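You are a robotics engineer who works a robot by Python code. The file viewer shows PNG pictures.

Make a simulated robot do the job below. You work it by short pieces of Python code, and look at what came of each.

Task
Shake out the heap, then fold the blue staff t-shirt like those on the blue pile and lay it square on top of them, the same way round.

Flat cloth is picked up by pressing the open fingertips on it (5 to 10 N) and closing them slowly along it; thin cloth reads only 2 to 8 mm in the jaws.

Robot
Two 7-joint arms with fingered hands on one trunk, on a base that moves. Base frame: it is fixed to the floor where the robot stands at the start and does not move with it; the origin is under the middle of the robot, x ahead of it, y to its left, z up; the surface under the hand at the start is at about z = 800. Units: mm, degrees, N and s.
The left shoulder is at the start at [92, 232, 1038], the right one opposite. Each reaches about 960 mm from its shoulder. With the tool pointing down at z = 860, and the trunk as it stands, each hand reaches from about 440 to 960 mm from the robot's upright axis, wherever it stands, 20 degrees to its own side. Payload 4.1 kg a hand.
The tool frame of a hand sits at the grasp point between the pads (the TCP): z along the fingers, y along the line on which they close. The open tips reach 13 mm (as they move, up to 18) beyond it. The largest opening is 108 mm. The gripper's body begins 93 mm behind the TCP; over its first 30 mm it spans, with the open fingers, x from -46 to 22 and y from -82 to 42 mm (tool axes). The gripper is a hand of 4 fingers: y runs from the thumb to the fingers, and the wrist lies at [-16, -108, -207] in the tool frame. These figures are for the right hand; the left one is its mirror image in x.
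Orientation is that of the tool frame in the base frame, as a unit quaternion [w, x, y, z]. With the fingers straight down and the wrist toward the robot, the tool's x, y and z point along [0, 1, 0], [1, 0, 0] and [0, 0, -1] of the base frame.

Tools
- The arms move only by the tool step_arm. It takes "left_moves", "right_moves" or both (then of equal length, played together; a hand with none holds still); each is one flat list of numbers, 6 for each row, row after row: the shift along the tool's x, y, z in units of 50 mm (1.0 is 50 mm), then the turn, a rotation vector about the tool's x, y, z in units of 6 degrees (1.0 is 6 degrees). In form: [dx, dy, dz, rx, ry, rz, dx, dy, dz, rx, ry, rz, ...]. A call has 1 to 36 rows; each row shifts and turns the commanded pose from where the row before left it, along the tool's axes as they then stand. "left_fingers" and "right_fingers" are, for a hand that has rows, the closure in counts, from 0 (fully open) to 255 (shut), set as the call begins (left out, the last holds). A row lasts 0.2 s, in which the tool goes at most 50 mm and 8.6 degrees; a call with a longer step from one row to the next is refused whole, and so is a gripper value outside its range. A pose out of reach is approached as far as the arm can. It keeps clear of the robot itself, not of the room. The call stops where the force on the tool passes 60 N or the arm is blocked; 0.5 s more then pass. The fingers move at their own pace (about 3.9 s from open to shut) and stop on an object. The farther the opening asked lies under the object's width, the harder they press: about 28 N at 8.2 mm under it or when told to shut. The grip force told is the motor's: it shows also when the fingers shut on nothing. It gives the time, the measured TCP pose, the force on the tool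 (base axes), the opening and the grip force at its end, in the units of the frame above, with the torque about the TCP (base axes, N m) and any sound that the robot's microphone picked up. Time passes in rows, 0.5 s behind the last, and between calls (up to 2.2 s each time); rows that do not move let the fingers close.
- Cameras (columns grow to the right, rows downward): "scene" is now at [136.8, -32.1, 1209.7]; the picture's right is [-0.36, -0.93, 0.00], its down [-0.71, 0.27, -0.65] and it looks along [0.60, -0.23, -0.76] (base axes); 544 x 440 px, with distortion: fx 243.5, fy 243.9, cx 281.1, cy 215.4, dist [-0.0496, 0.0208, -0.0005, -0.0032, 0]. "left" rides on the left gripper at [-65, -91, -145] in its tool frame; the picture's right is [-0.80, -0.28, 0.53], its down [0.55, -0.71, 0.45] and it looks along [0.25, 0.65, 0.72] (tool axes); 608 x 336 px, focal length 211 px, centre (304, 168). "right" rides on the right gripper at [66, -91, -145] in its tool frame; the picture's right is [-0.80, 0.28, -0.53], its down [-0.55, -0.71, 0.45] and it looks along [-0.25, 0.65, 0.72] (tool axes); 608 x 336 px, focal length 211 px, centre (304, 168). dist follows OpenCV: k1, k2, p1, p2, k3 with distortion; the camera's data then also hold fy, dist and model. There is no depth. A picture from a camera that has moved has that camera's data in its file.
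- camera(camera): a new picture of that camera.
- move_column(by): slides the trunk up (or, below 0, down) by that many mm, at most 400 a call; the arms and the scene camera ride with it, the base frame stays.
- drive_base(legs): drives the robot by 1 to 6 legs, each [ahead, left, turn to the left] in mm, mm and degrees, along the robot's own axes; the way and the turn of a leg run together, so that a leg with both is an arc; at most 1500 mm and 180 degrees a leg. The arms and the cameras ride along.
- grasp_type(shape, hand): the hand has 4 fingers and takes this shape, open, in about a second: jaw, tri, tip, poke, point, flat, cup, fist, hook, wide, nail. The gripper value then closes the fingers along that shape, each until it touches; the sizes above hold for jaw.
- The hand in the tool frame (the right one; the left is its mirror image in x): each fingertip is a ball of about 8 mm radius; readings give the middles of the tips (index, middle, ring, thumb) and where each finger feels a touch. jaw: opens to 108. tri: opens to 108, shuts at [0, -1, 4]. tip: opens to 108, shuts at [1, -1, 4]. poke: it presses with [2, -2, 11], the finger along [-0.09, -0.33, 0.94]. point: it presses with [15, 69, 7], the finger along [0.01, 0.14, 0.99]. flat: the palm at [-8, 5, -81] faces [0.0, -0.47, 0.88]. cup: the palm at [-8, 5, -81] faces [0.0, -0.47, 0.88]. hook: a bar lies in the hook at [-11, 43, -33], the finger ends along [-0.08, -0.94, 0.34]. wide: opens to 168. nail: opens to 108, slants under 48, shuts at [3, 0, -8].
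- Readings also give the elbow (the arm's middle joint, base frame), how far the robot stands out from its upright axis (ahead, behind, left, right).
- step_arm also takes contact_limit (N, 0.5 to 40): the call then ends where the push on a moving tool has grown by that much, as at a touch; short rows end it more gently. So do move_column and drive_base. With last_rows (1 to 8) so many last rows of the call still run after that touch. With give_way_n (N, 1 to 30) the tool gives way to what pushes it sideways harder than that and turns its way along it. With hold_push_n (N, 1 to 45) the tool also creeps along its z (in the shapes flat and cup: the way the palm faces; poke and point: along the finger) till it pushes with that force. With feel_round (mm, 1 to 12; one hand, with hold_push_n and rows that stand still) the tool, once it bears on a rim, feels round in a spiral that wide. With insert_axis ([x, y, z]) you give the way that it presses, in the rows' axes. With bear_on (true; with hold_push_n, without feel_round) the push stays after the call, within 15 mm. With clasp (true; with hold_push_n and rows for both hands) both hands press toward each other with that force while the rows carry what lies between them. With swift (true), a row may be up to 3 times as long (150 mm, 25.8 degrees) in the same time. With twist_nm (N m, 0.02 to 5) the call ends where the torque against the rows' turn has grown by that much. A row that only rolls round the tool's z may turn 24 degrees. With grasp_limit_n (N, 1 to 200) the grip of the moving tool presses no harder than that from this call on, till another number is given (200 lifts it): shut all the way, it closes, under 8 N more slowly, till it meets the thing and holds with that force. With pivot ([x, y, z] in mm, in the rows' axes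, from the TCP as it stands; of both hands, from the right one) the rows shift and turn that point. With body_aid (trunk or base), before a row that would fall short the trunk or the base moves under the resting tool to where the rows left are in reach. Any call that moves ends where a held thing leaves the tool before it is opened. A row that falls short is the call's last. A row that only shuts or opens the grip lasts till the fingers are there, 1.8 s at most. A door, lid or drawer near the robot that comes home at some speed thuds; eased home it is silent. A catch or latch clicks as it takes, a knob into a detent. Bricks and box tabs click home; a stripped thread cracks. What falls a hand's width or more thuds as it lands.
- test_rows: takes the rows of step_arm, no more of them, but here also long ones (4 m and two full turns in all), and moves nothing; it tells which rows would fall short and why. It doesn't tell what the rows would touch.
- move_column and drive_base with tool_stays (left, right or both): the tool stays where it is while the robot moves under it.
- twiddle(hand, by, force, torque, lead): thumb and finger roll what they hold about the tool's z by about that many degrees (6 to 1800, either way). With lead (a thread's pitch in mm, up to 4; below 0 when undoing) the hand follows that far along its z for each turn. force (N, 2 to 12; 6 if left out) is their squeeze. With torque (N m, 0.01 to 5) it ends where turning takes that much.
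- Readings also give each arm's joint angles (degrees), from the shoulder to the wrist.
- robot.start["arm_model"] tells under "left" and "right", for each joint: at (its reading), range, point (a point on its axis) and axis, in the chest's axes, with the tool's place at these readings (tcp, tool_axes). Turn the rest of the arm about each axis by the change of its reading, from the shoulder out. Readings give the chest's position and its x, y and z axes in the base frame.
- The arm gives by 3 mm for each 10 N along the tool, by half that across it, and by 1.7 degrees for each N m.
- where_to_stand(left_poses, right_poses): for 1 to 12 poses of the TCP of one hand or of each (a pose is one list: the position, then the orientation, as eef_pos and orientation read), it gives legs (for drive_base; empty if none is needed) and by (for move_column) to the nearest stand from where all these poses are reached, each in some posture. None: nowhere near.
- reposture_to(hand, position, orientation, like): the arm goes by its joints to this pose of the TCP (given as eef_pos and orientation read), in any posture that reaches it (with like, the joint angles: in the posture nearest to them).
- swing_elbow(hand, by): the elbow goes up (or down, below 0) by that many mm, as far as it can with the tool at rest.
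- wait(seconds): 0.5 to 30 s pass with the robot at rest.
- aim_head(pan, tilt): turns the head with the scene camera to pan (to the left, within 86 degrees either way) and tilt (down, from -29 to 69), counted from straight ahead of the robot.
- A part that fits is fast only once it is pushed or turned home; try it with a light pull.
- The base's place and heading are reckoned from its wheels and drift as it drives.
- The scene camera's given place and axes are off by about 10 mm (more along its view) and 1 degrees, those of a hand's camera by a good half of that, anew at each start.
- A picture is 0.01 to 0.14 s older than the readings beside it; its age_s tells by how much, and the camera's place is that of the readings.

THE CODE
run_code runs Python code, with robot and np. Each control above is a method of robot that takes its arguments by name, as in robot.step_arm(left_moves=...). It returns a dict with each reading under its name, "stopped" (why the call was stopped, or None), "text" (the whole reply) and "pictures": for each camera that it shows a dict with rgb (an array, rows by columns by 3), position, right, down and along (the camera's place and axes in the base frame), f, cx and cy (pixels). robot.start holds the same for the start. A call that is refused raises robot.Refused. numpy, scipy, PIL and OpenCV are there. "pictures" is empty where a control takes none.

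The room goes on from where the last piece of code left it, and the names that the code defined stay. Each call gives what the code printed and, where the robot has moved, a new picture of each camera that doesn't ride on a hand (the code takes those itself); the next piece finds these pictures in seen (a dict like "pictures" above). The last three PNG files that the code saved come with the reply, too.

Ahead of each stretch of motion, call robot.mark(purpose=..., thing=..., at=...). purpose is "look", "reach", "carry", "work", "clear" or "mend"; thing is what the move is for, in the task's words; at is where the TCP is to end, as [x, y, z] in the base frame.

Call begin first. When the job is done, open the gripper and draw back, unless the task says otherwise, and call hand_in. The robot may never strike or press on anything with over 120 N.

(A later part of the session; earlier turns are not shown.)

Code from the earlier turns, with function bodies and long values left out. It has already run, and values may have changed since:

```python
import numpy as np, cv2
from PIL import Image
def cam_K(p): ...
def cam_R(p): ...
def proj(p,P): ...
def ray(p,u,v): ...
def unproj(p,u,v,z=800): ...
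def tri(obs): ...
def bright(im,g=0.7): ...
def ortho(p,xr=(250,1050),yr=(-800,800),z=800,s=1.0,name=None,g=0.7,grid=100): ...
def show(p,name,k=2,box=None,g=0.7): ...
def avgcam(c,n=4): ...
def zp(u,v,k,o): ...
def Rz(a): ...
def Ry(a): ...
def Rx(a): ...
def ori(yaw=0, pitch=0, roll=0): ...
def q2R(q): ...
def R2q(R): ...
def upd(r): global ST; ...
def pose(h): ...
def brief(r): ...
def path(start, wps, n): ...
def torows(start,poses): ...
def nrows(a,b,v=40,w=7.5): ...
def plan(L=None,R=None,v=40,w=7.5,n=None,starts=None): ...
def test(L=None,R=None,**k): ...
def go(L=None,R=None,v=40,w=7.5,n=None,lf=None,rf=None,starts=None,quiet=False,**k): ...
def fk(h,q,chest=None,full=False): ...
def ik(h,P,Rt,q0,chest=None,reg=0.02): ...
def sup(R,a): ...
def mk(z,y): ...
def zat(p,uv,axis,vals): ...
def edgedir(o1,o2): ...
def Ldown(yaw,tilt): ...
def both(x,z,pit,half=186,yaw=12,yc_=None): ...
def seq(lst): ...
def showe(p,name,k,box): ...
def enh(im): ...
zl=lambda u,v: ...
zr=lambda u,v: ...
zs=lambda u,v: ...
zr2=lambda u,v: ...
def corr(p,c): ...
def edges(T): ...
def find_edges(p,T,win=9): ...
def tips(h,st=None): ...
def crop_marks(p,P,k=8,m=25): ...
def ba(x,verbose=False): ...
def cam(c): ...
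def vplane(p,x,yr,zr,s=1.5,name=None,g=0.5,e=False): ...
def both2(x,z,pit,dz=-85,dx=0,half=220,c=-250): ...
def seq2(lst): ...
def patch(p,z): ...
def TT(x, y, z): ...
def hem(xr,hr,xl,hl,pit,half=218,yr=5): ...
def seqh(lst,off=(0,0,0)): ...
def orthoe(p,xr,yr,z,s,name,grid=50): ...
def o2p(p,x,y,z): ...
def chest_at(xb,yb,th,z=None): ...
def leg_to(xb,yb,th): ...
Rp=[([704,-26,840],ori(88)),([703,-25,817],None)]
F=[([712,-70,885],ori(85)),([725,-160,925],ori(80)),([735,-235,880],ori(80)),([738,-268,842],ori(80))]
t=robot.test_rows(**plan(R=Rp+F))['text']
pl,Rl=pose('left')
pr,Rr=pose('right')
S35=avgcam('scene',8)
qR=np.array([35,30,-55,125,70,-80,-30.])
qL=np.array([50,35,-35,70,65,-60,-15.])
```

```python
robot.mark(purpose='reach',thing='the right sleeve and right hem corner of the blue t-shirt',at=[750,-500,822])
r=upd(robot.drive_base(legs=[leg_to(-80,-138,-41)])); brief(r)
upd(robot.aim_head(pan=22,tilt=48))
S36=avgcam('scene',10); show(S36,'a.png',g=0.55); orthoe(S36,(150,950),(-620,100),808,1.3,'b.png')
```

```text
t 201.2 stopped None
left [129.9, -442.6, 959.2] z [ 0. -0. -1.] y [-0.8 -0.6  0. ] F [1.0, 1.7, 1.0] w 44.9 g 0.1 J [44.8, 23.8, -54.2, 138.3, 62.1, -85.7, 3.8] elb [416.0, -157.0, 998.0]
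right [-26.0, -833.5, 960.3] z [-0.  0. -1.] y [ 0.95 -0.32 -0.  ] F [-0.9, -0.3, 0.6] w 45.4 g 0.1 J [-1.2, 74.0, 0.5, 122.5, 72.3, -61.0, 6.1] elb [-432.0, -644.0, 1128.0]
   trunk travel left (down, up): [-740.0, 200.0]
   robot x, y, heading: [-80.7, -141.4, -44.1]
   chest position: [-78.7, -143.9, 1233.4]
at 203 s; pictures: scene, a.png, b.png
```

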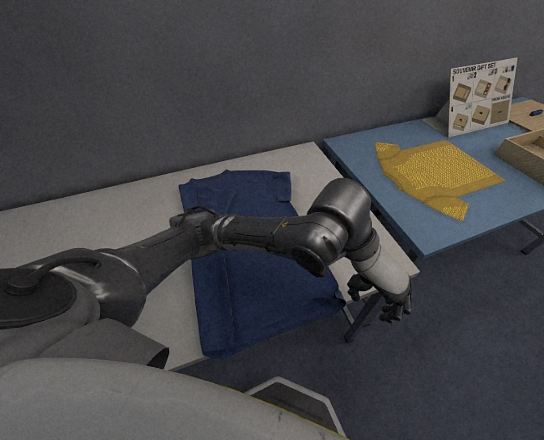

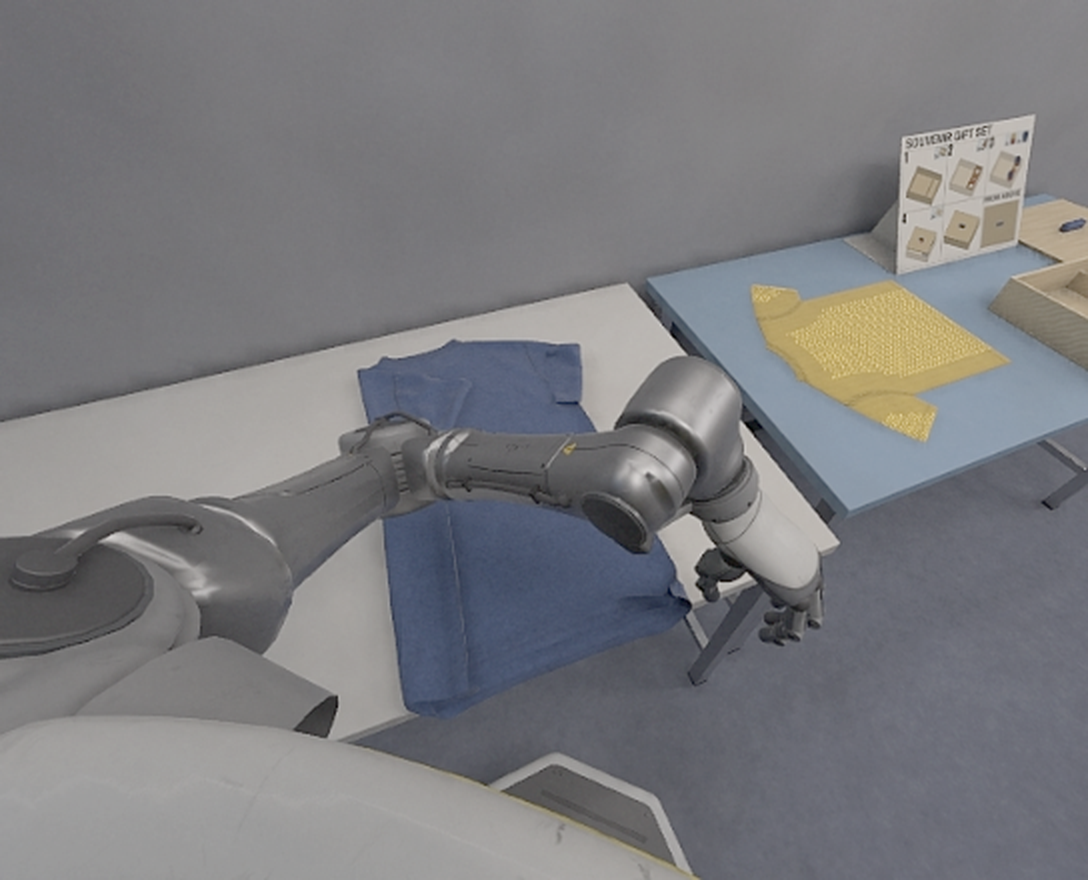

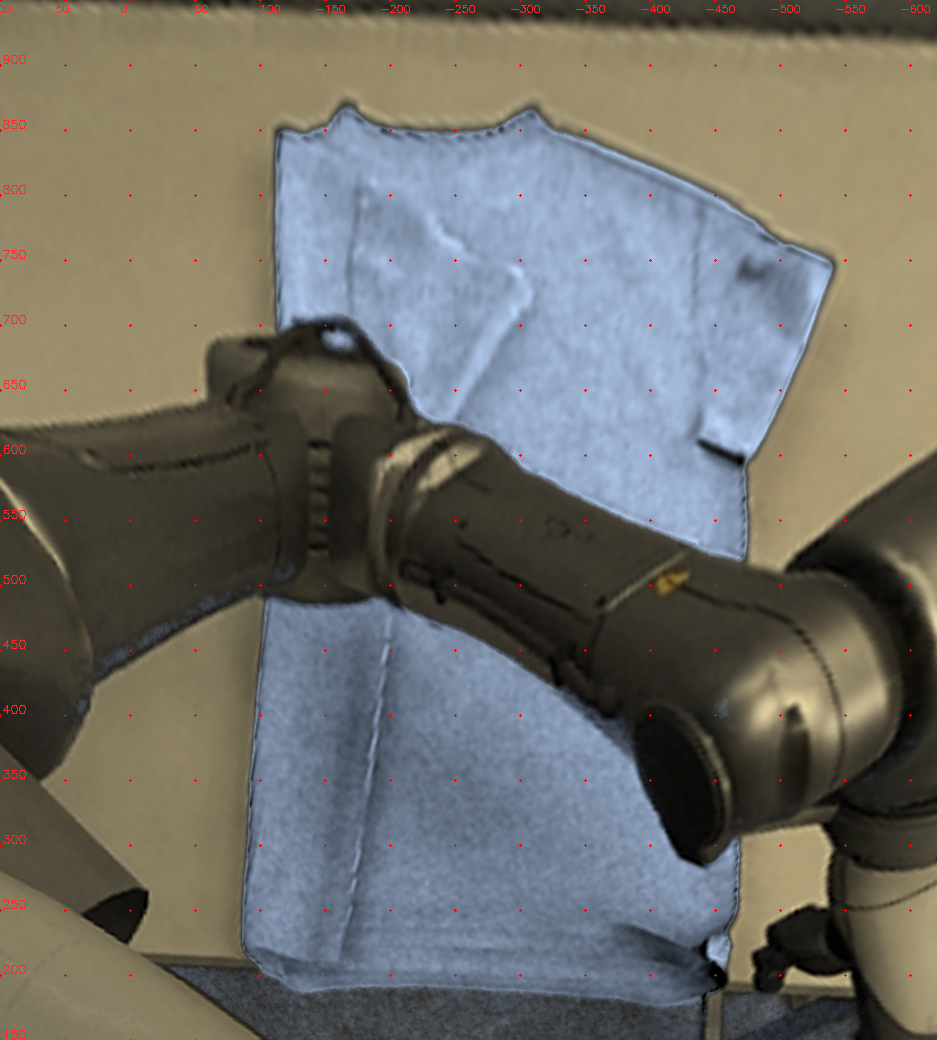

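```python
Lp=[([450,-480,960],ori(-105,0,8)),([728,-520,885],ori(-85,0,20))]
Rp=[([90,-660,950],ori(25)),([205,-462,890],ori(65))]
t=robot.test_rows(**plan(Lp,Rp))['text']; print(t)
if 'every row' in t:
    r=go(Lp,Rp,v=38,lf=150,rf=130)
    L37=avgcam('left',6); showe(L37,'a.png',3.6,(220,60,580,336))
    R37=avgcam('right',6); showe(R37,'b.png',3.6,(60,60,420,336))
    S37=avgcam('scene',10); showe(S37,'c.png',5,(170,160,380,370))
```

```text
every row is in reach
left fingertips at the last pose, as now bent (base frame): [[725.0, -553.0, 878.0], [741.0, -551.0, 885.0], [757.0, -550.0, 895.0], [730.0, -491.0, 883.0]]
right fingertips at the last pose, as now bent (base frame): [[211.0, -432.0, 885.0], [228.0, -440.0, 885.0], [243.0, -447.0, 889.0], [196.0, -491.0, 886.0]]
t 207.3 stopped None
left [729.2, -519.5, 884.9] z [ 0.34  0.03 -0.94] y [ 0.09 -1.    0.  ] F [0.6, 2.2, 1.4] w 44.9 g 0.1 J [51.0, 34.9, -38.2, 67.4, 46.2, -54.4, -16.8] elb [475.0, -127.0, 1066.0]
right [205.8, -463.0, 889.3] z [-0. -0. -1.] y [ 0.42  0.91 -0.  ] F [0.1, -0.3, 0.9] w 51.6 g 0.1 J [38.3, 38.0, -47.7, 128.6, 77.5, -79.3, -28.3] elb [-141.0, -674.0, 1010.0]
   left joints allow a turn about the tool's z of: [40.0, -120.0]
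   right joints allow a turn about the tool's z of: [110.0, -190.0]
   trunk travel left (down, up): [-740.0, 200.0]
   robot x, y, heading: [-80.7, -141.5, -44.0]
   chest position: [-75.8, -143.0, 1233.6]
at 207 s; pictures: scene, a.png, b.png, c.png
```

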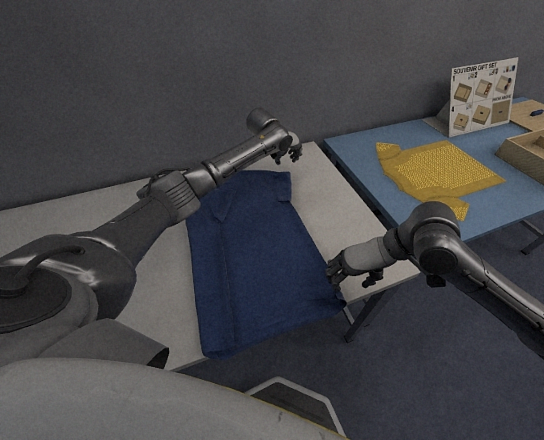

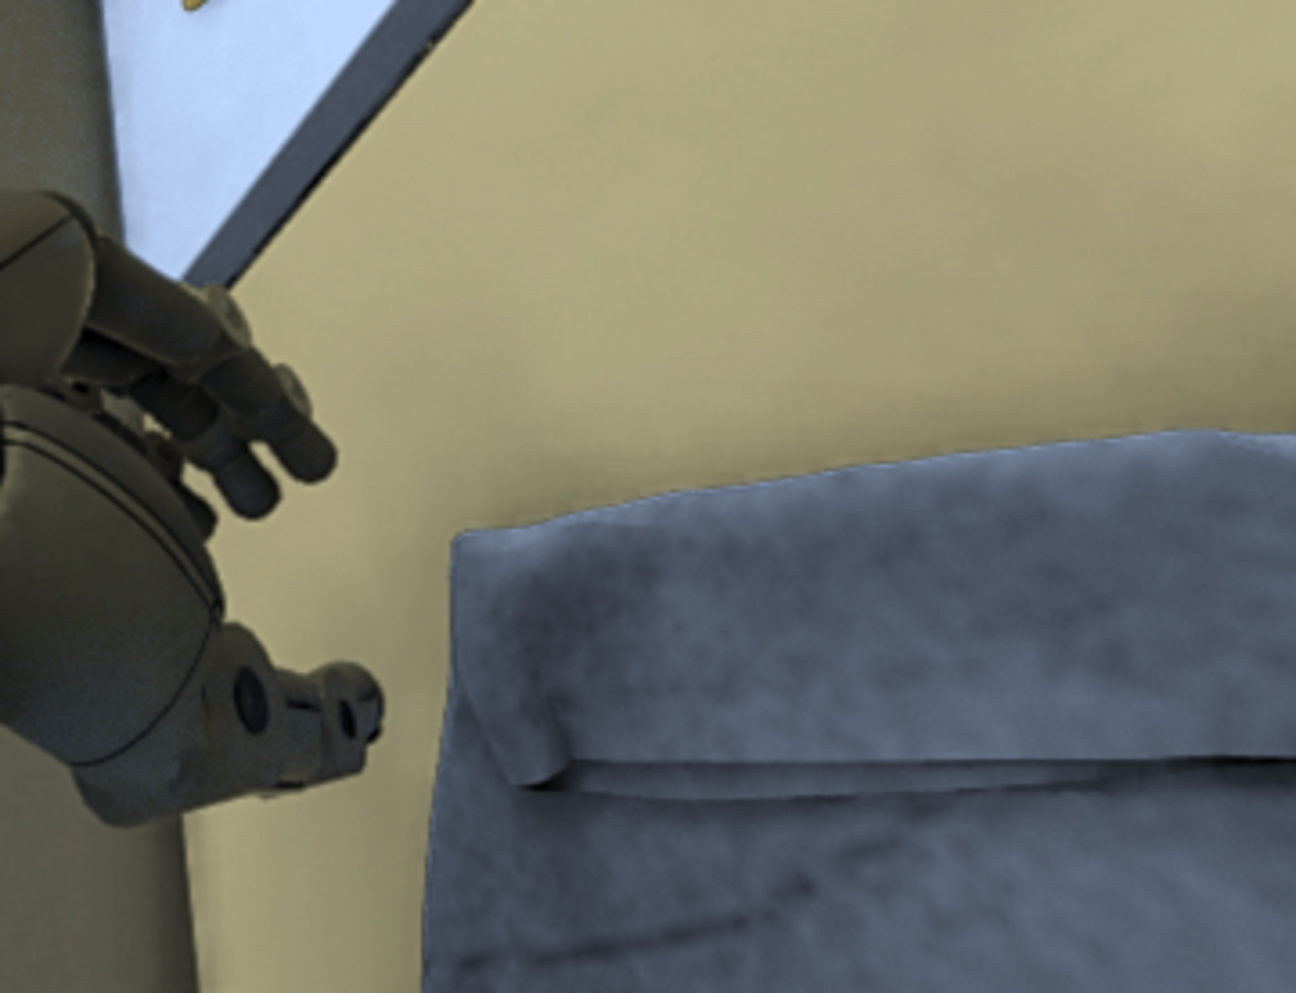

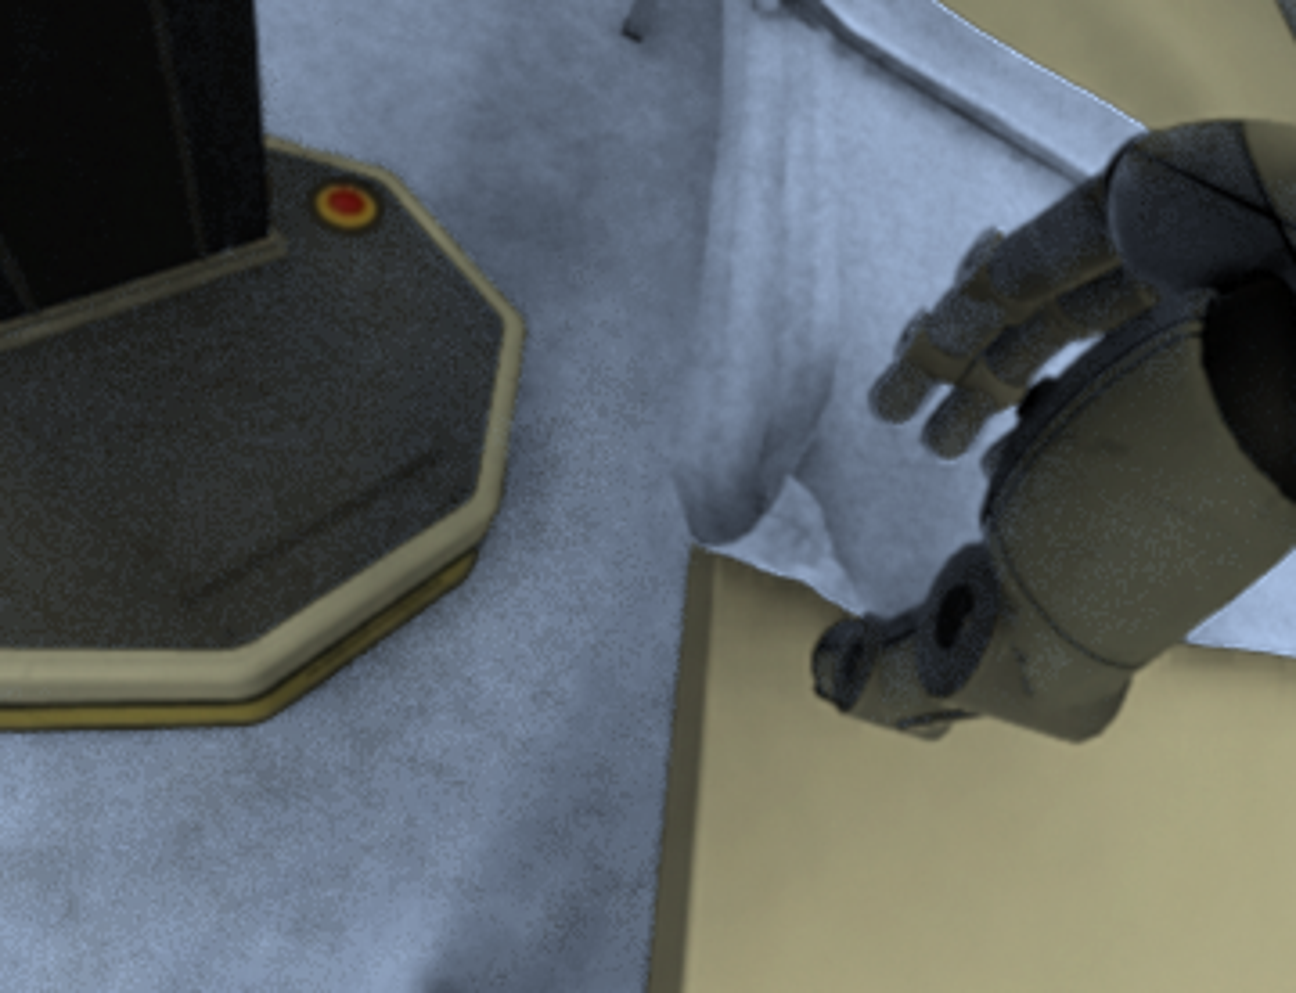

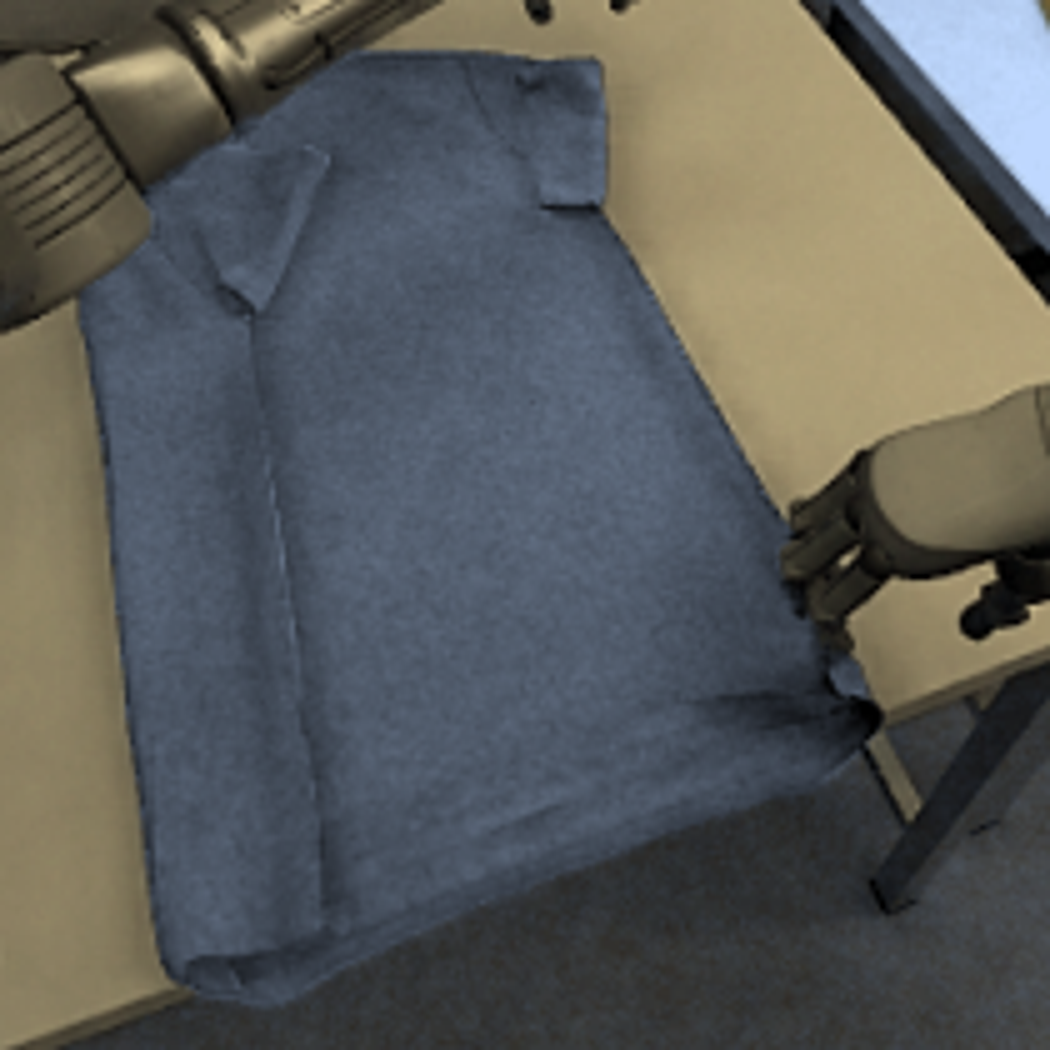

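```python
za=lambda u,v: zp(u,v,3.6,(220,60)); zb=lambda u,v: zp(u,v,3.6,(60,60)); zc=lambda u,v: zp(u,v,5,(170,160))
print('fold corner',tri([(L37,*za(455,535)),(S37,*zc(601,60))]))
print('sleeve corner',tri([(L37,*za(520,783)),(S37,*zc(520,76))]))
print([unproj(L37,*za(520,783),z).round() for z in (812,822,832)])
print([unproj(L37,*za(455,535),z).round() for z in (812,822,832)])
print('hem tip',tri([(R37,*zb(790,478)),(S37,*zc(830,678))]))
print('hem near',tri([(R37,*zb(700,543)),(S37,*zc(881,718))]))
print([unproj(R37,*zb(790,478),z).round() for z in (812,822,832)])
orthoe(L37,(650,820),(-570,-400),816,4,'a.png',grid=20)
orthoe(R37,(150,320),(-520,-350),816,4,'b.png',grid=20)
orthoe(S37,(150,900),(-570,-50),808,1.4,'c.png')
```

```text
fold corner (array([ 726.09444901, -534.51080274,  827.32415277]), [array([0.3, 0.3]), array([ 0.1, -0.1])])
sleeve corner (array([ 743.09055659, -472.57147546,  818.10939549]), [array([-0.2,  1.2]), array([0.2, 0.1])])
[array([ 747., -474.,  812.]), array([ 740., -473.,  822.]), array([ 732., -471.,  832.])]
[array([ 737., -543.,  812.]), array([ 730., -538.,  822.]), array([ 723., -532.,  832.])]
hem tip (array([ 211.19986555, -432.95976602,  835.08774227]), [array([3.2, 0.7]), array([0.3, 1.5])])
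hem near (array([ 187.21720386, -451.62005465,  821.44675595]), [array([2.5, 0.3]), array([0.3, 1. ])])
[array([ 219., -422.,  812.]), array([ 214., -427.,  822.]), array([ 209., -431.,  832.])]
at 207 s; pictures: a.png, b.png, c.png
```

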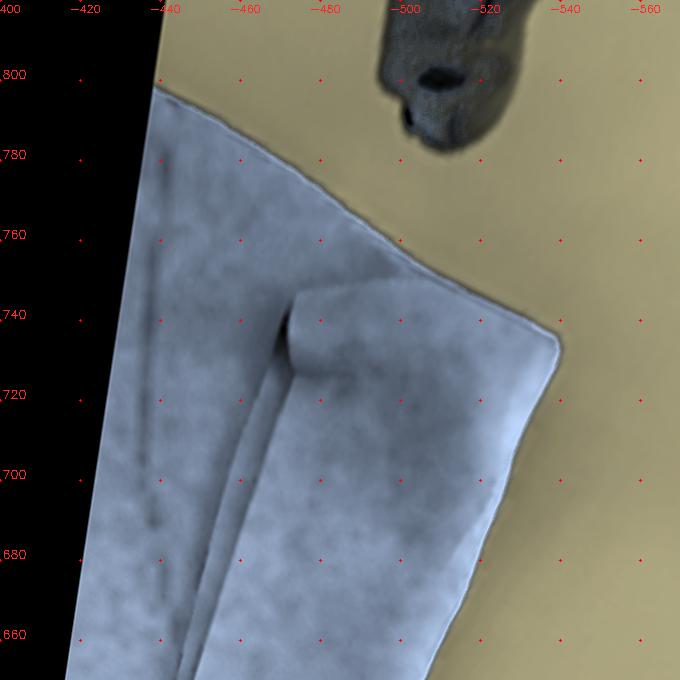

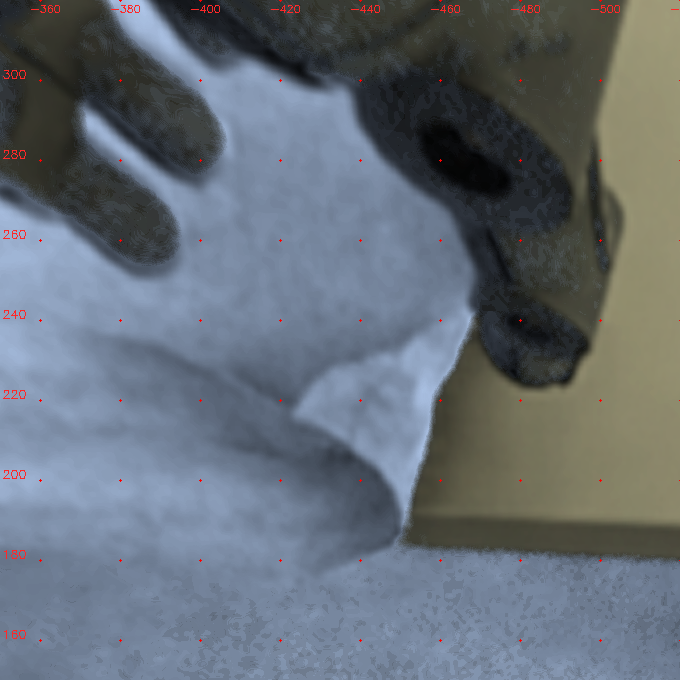

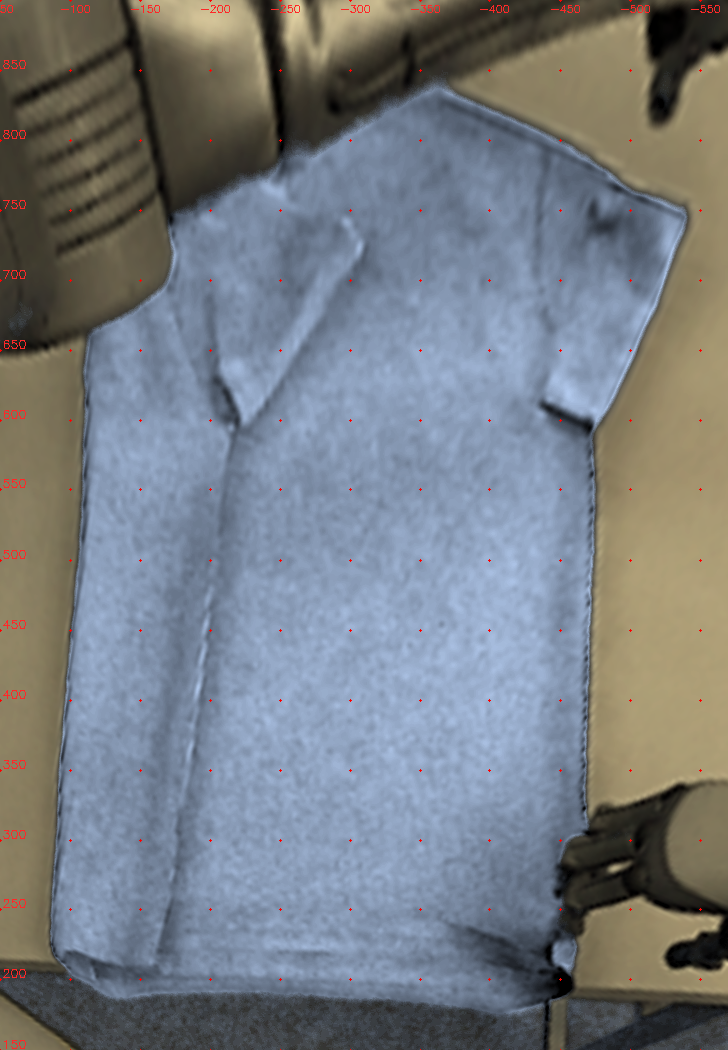

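```python
RLs=ori(-98,0,14)
Lp=[([718,-523,845],RLs),([717,-522,819],None)]
Rp=[([210,-447,852],ori(70)),([209,-447,825],None)]
FL=[([719,-498,875],ori(-95,0,12)),([722,-440,918],ori(-90,0,10)),([725,-380,925],ori(-88,0,7)),([728,-315,895],ori(-85,0,3)),([730,-272,850],ori(-85))]
FR=[([210,-435,858],ori(68)),([211,-402,882],ori(65)),([212,-362,888],ori(62)),([214,-322,874],ori(58)),([215,-296,848],ori(55))]
t=robot.test_rows(**plan(Lp+FL,Rp+FR))['text']; print(t)
if 'every row' in t:
    r=go(Lp,Rp,v=[22,12],quiet=True)
    r=upd(robot.step_arm(left_moves=[0]*6,right_moves=[0]*6,left_fingers=255,right_fingers=255)); brief(r)
    L38=avgcam('left',3); showe(L38,'a.png',3,(220,60,580,336))
    R38=avgcam('right',3); showe(R38,'b.png',3,(60,60,420,336))
```

```text
every row is in reach
left fingertips at the last pose, as now bent (base frame): [[723.0, -305.0, 845.0], [741.0, -304.0, 846.0], [760.0, -302.0, 850.0], [730.0, -244.0, 848.0]]
right fingertips at the last pose, as now bent (base frame): [[228.0, -263.0, 844.0], [243.0, -274.0, 844.0], [258.0, -283.0, 848.0], [198.0, -325.0, 845.0]]
t 213.0 stopped None
left [716.6, -524.8, 819.7] z [ 0.24 -0.03 -0.97] y [-0.13 -0.99 -0.  ] F [0.2, 2.4, 0.3] w 0.0 g 28.1 J [53.6, 31.1, -38.0, 51.9, 67.4, -51.3, -44.1] elb [466.0, -156.0, 1070.0]
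right [209.8, -446.8, 825.0] z [ 0. -0. -1.] y [0.34 0.94 0.  ] F [0.1, -0.9, 0.8] w 0.0 g 27.8 J [35.4, 34.9, -53.6, 122.6, 73.4, -76.2, -37.4] elb [-141.0, -654.0, 985.0]
   left_mean force: [0.23, 2.36, 0.22]
   right_mean force: [0.2, -1.26, -0.25]
   left joints allow a turn about the tool's z of: [10.0, -130.0]
   right joints allow a turn about the tool's z of: [140.0, -230.0]
   trunk travel left (down, up): [-740.0, 200.0]
   robot x, y, heading: [-80.7, -141.5, -44.0]
   chest position: [-75.7, -143.0, 1233.6]
at 213 s; pictures: scene, a.png, b.png
```

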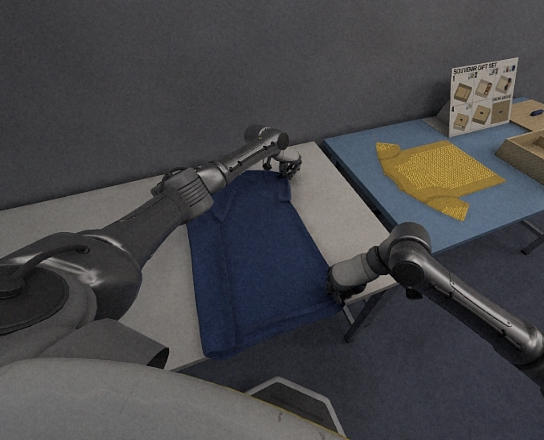

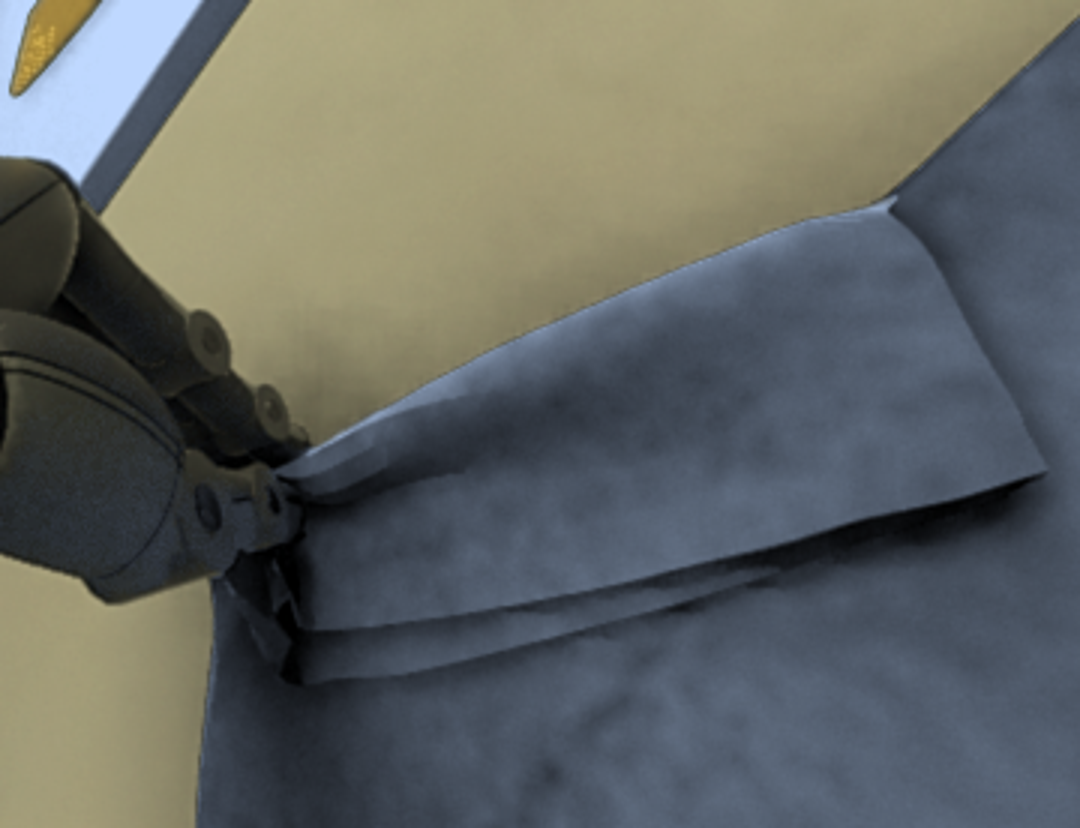

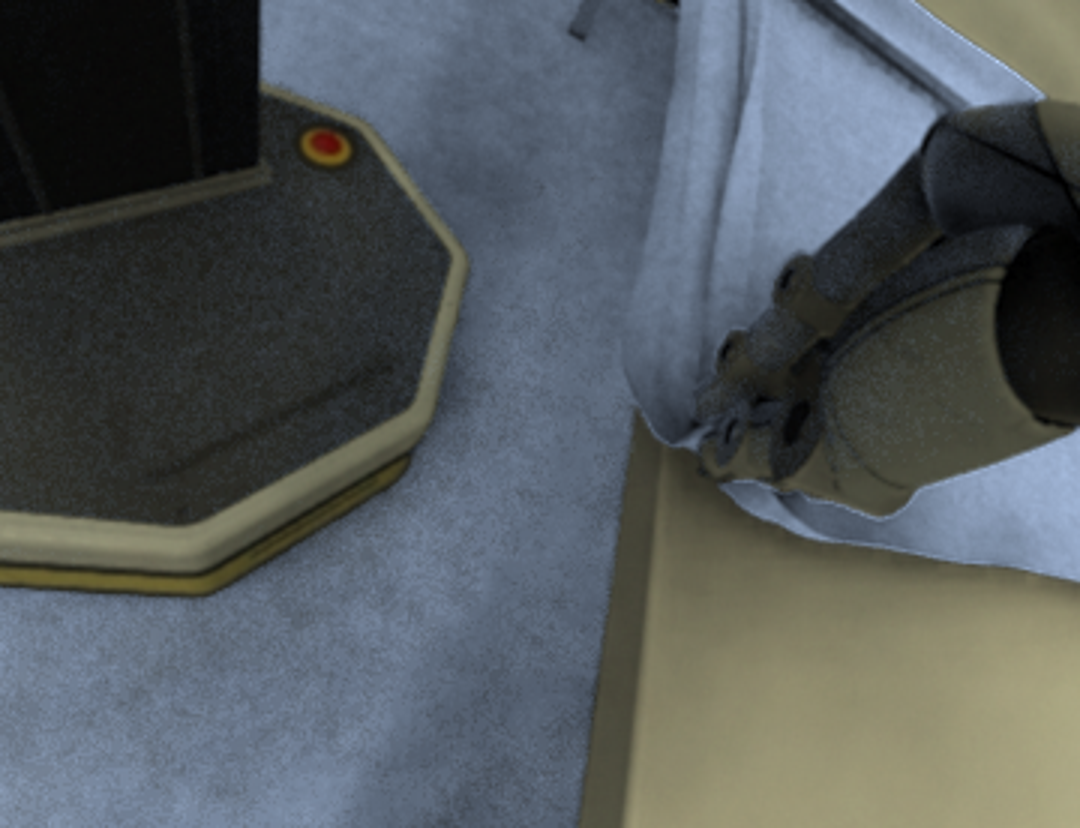

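```python
robot.mark(purpose='work',thing='fold the right side of the blue t-shirt in',at=[730,-262,830])
FL[-1]=([730,-280,852],ori(-85))
r=go(FL,FR,v=24)
S39=avgcam('scene',10); orthoe(S39,(150,900),(-570,-50),808,1.4,'c.png')
L39=avgcam('left',4); show(L39,'a.png',k=2,g=0.5)
R39=avgcam('right',4); show(R39,'b.png',k=2,g=0.5)
```

```text
t 217.5 stopped None
left [730.5, -278.8, 851.7] z [-0.  0. -1.] y [ 0.08 -1.   -0.  ] F [-0.7, 0.4, 1.7] w 0.0 g 28.0 J [31.0, 56.5, -23.3, 80.6, 80.3, -62.3, -31.6] elb [479.0, 62.0, 1070.0]
right [214.8, -295.7, 848.4] z [ 0. -0. -1.] y [ 0.57  0.82 -0.  ] F [0.6, -0.3, -1.1] w 0.0 g 27.6 J [30.9, 20.1, -66.0, 132.8, 43.6, -80.8, -3.8] elb [-97.0, -574.0, 926.0]
   left joints allow a turn about the tool's z of: [50.0, -190.0]
   right joints allow a turn about the tool's z of: [70.0, -230.0]
   trunk travel left (down, up): [-740.0, 200.0]
   robot x, y, heading: [-80.7, -141.5, -44.0]
   chest position: [-75.4, -141.0, 1233.3]
at 217 s; pictures: scene, c.png, a.png, b.png
```

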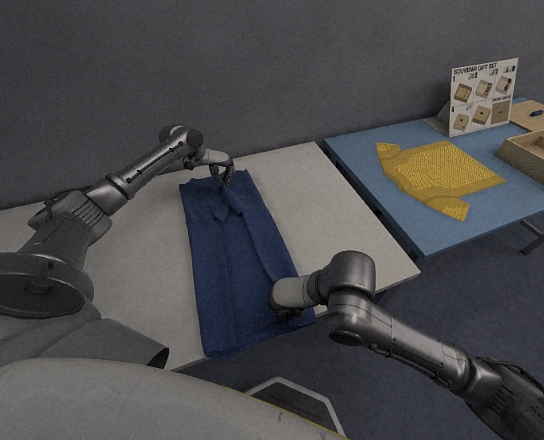

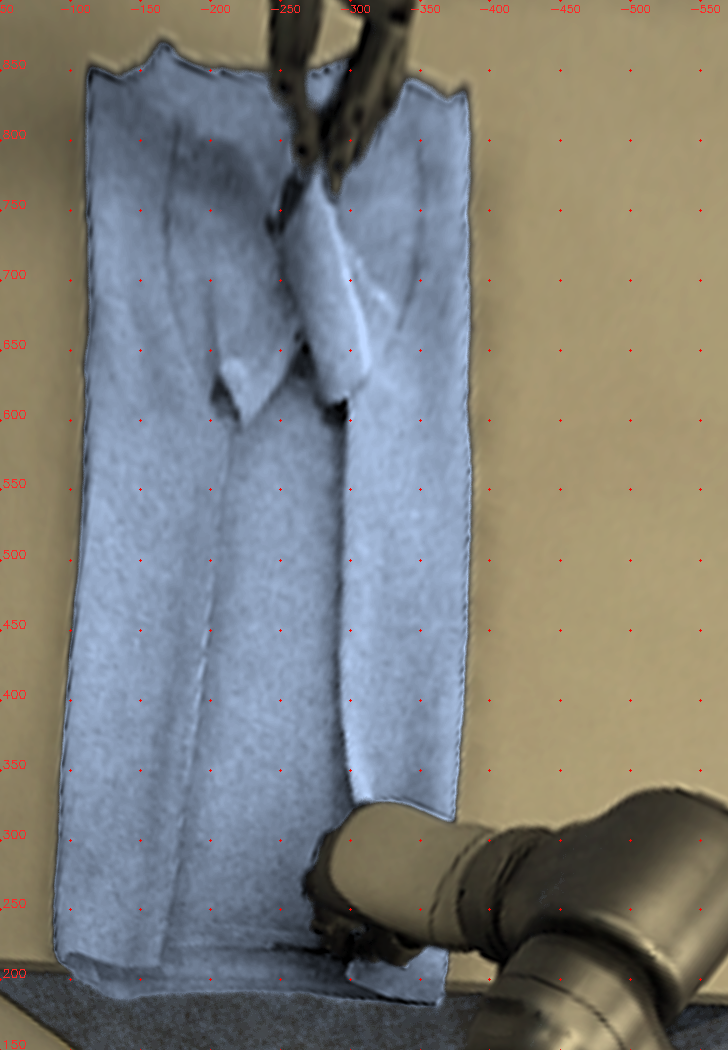

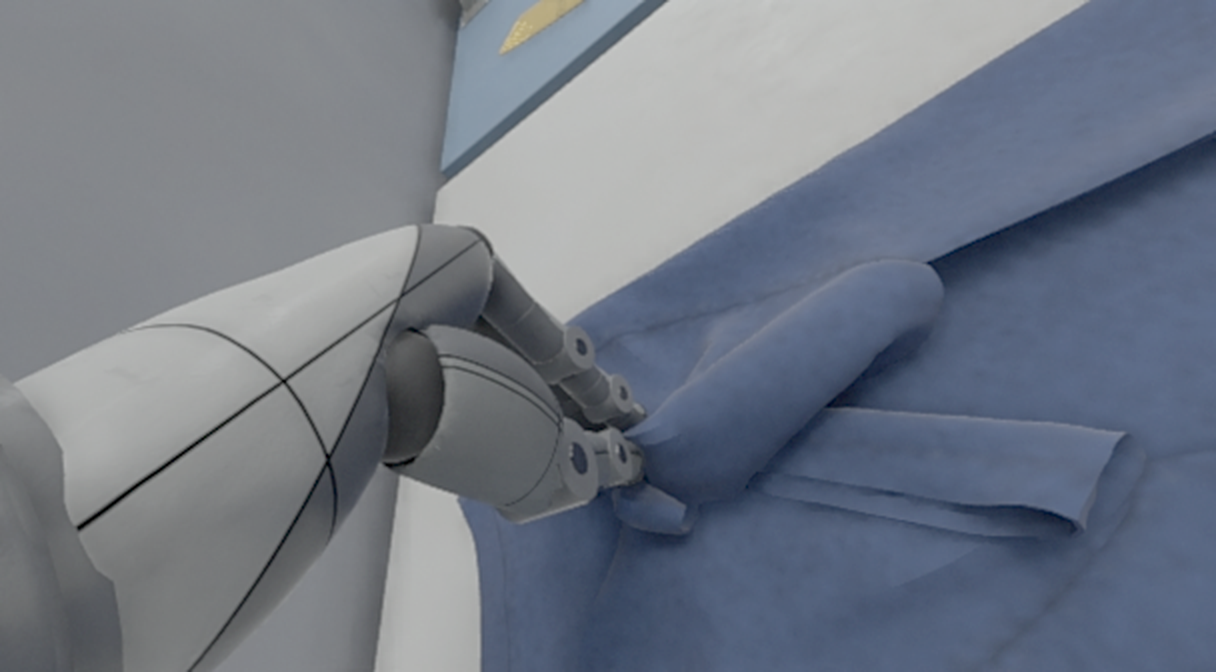

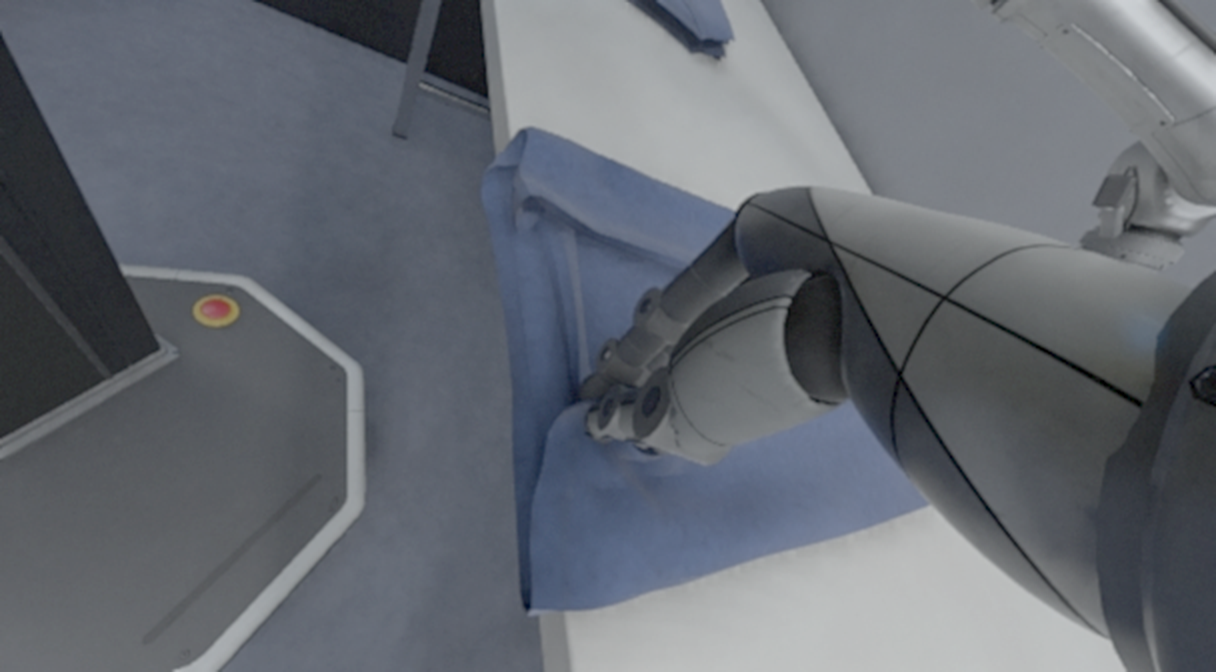

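```python
r=go(L=[([731,-272,828],None)],R=[([214,-284,824],None)],v=8,quiet=True)
robot.mark(purpose='clear',thing='the folded right side',at=[700,-170,960])
pl,Rl=pose('left'); pr,Rr=pose('right')
Lp=[(pl+[0,0,2],None),(pl+[4,8,42],None),([715,-190,965],ori(-70))]
Rp=[(pr+[0,0,2],None),(pr+[-6,8,42],None),([260,-430,965],ori(25))]
print(robot.test_rows(**plan(Lp,Rp,n=[4,3,5]))['text'])
r=go(Lp,Rp,n=[4,3,5],lf=150,rf=150)
S40=avgcam('scene',10); orthoe(S40,(150,900),(-570,-50),808,1.4,'c.png')
L40=avgcam('left',4); show(L40,'a.png',k=2,g=0.5)
R40=avgcam('right',4); show(R40,'b.png',k=2,g=0.5)
```

```text
every row is in reach
left fingertips at the last pose, as now bent (base frame): [[707.0, -195.0, 960.0], [723.0, -191.0, 960.0], [742.0, -180.0, 963.0], [712.0, -180.0, 960.0]]
right fingertips at the last pose, as now bent (base frame): [[261.0, -420.0, 958.0], [267.0, -435.0, 957.0], [272.0, -454.0, 962.0], [254.0, -432.0, 959.0]]
t 223.2 stopped None
left [715.1, -189.4, 964.3] z [ 0.  0. -1.] y [ 0.34 -0.94  0.  ] F [1.4, 1.4, 0.3] w 45.1 g 0.0 J [17.3, 72.6, -10.8, 101.7, 79.7, -62.3, -7.2] elb [458.0, 171.0, 1134.0]
right [259.9, -430.3, 963.4] z [-0.  0. -1.] y [ 0.91  0.42 -0.  ] F [0.6, -0.7, -0.6] w 45.6 g 0.1 J [37.7, 23.8, -45.0, 136.3, 46.9, -93.2, 17.4] elb [-77.0, -620.0, 968.0]
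   left joints allow a turn about the tool's z of: [160.0, -160.0]
   right joints allow a turn about the tool's z of: [50.0, -220.0]
   trunk travel left (down, up): [-740.0, 200.0]
   robot x, y, heading: [-80.7, -141.5, -44.0]
   chest position: [-75.5, -140.8, 1233.8]
at 223 s; pictures: scene, c.png, a.png, b.png
```

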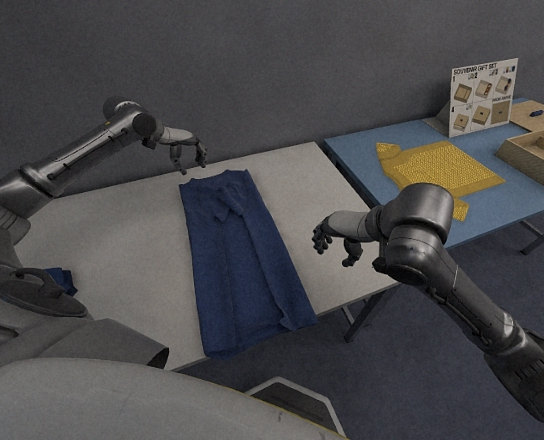

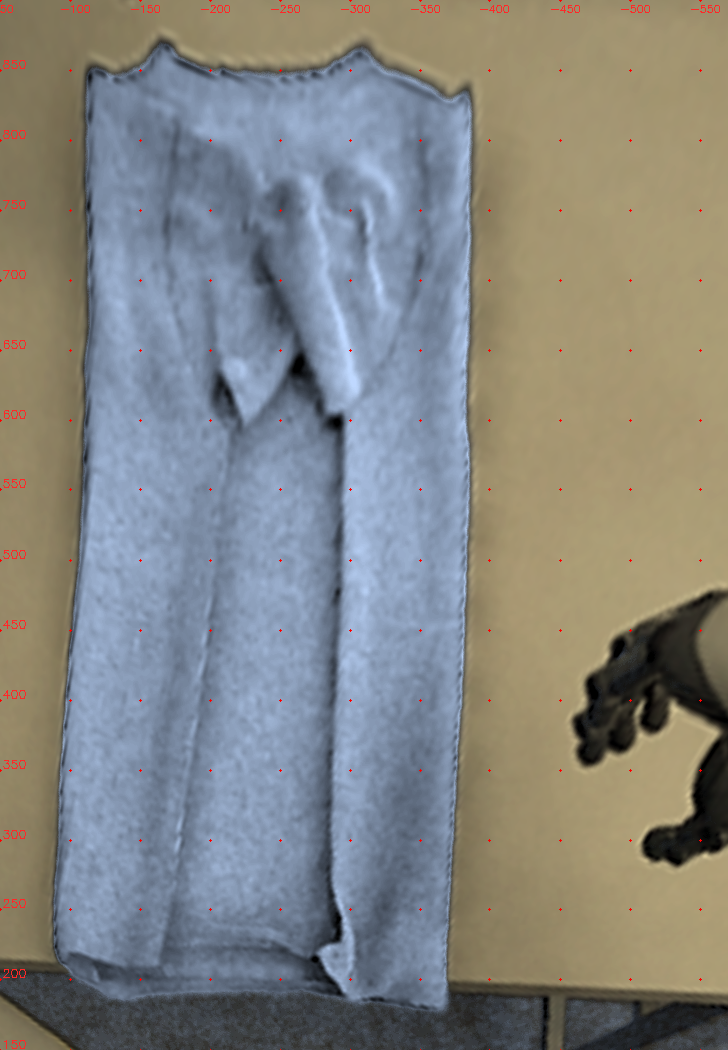

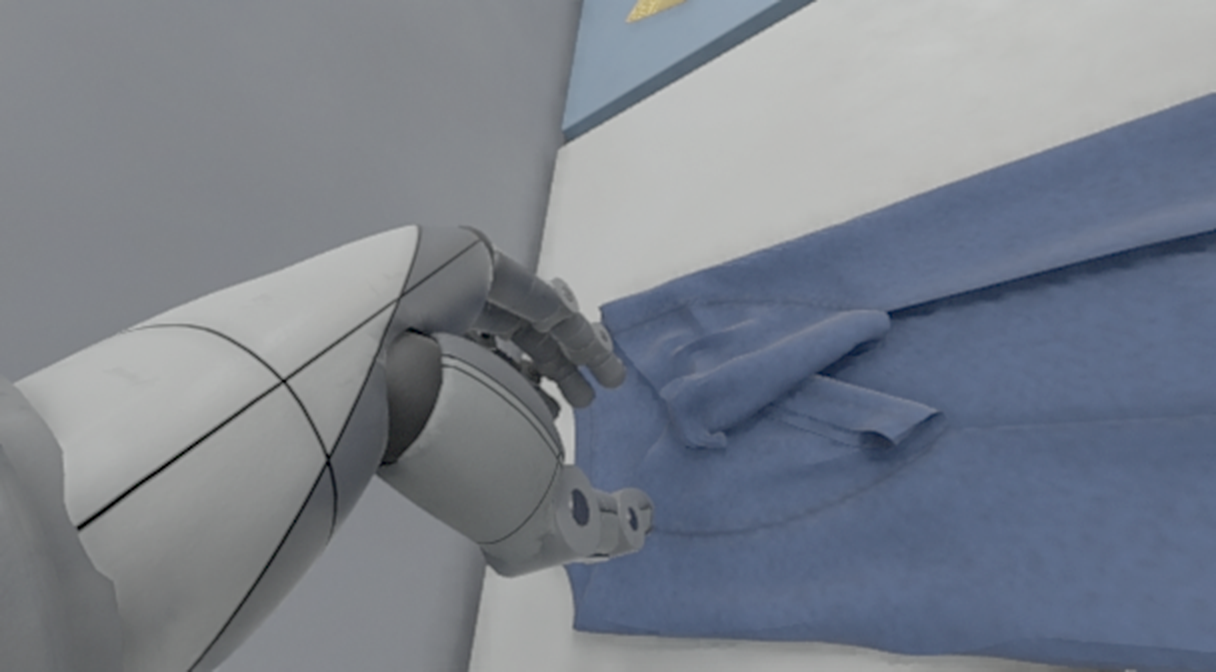

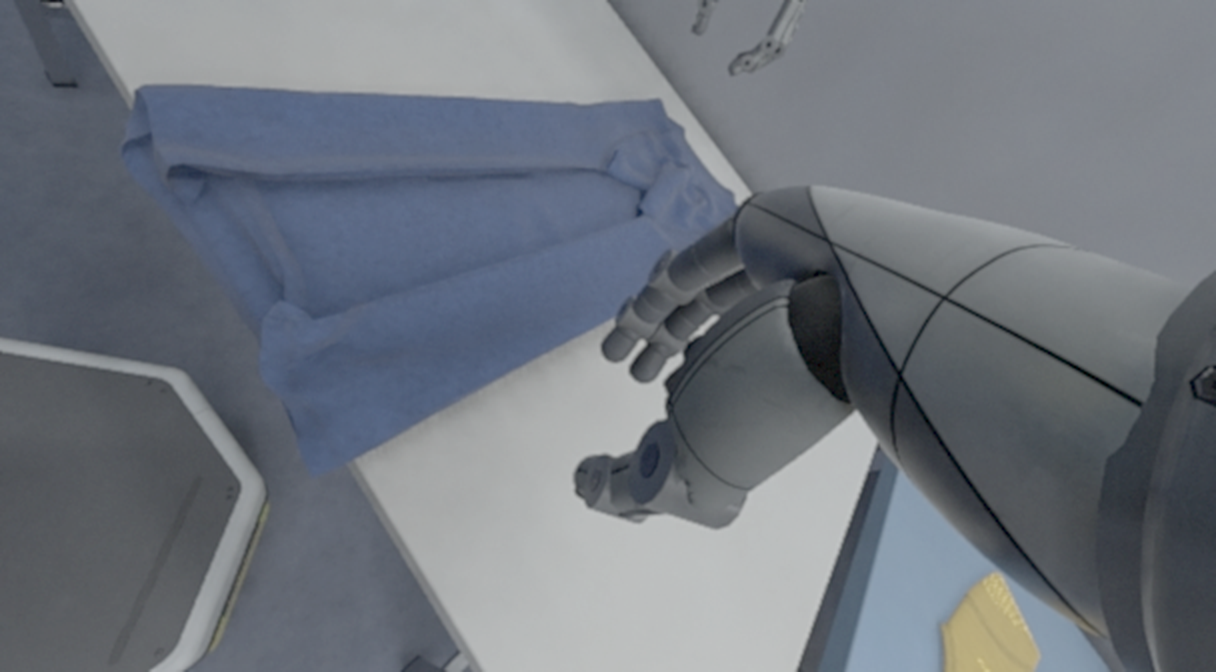

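```python
L40=avgcam('left',12); S40=avgcam('scene',20)
a=orthoe(L40,(560,820),(-380,-150),822,3,None,grid=20); b=orthoe(S40,(560,820),(-380,-150),822,3,None,grid=20)
Image.fromarray(np.hstack([a,b])).save('a.png')
showe(L40,'b.png',7,(310,130,490,250))
```

```text
at 223 s; pictures: a.png, b.png
```

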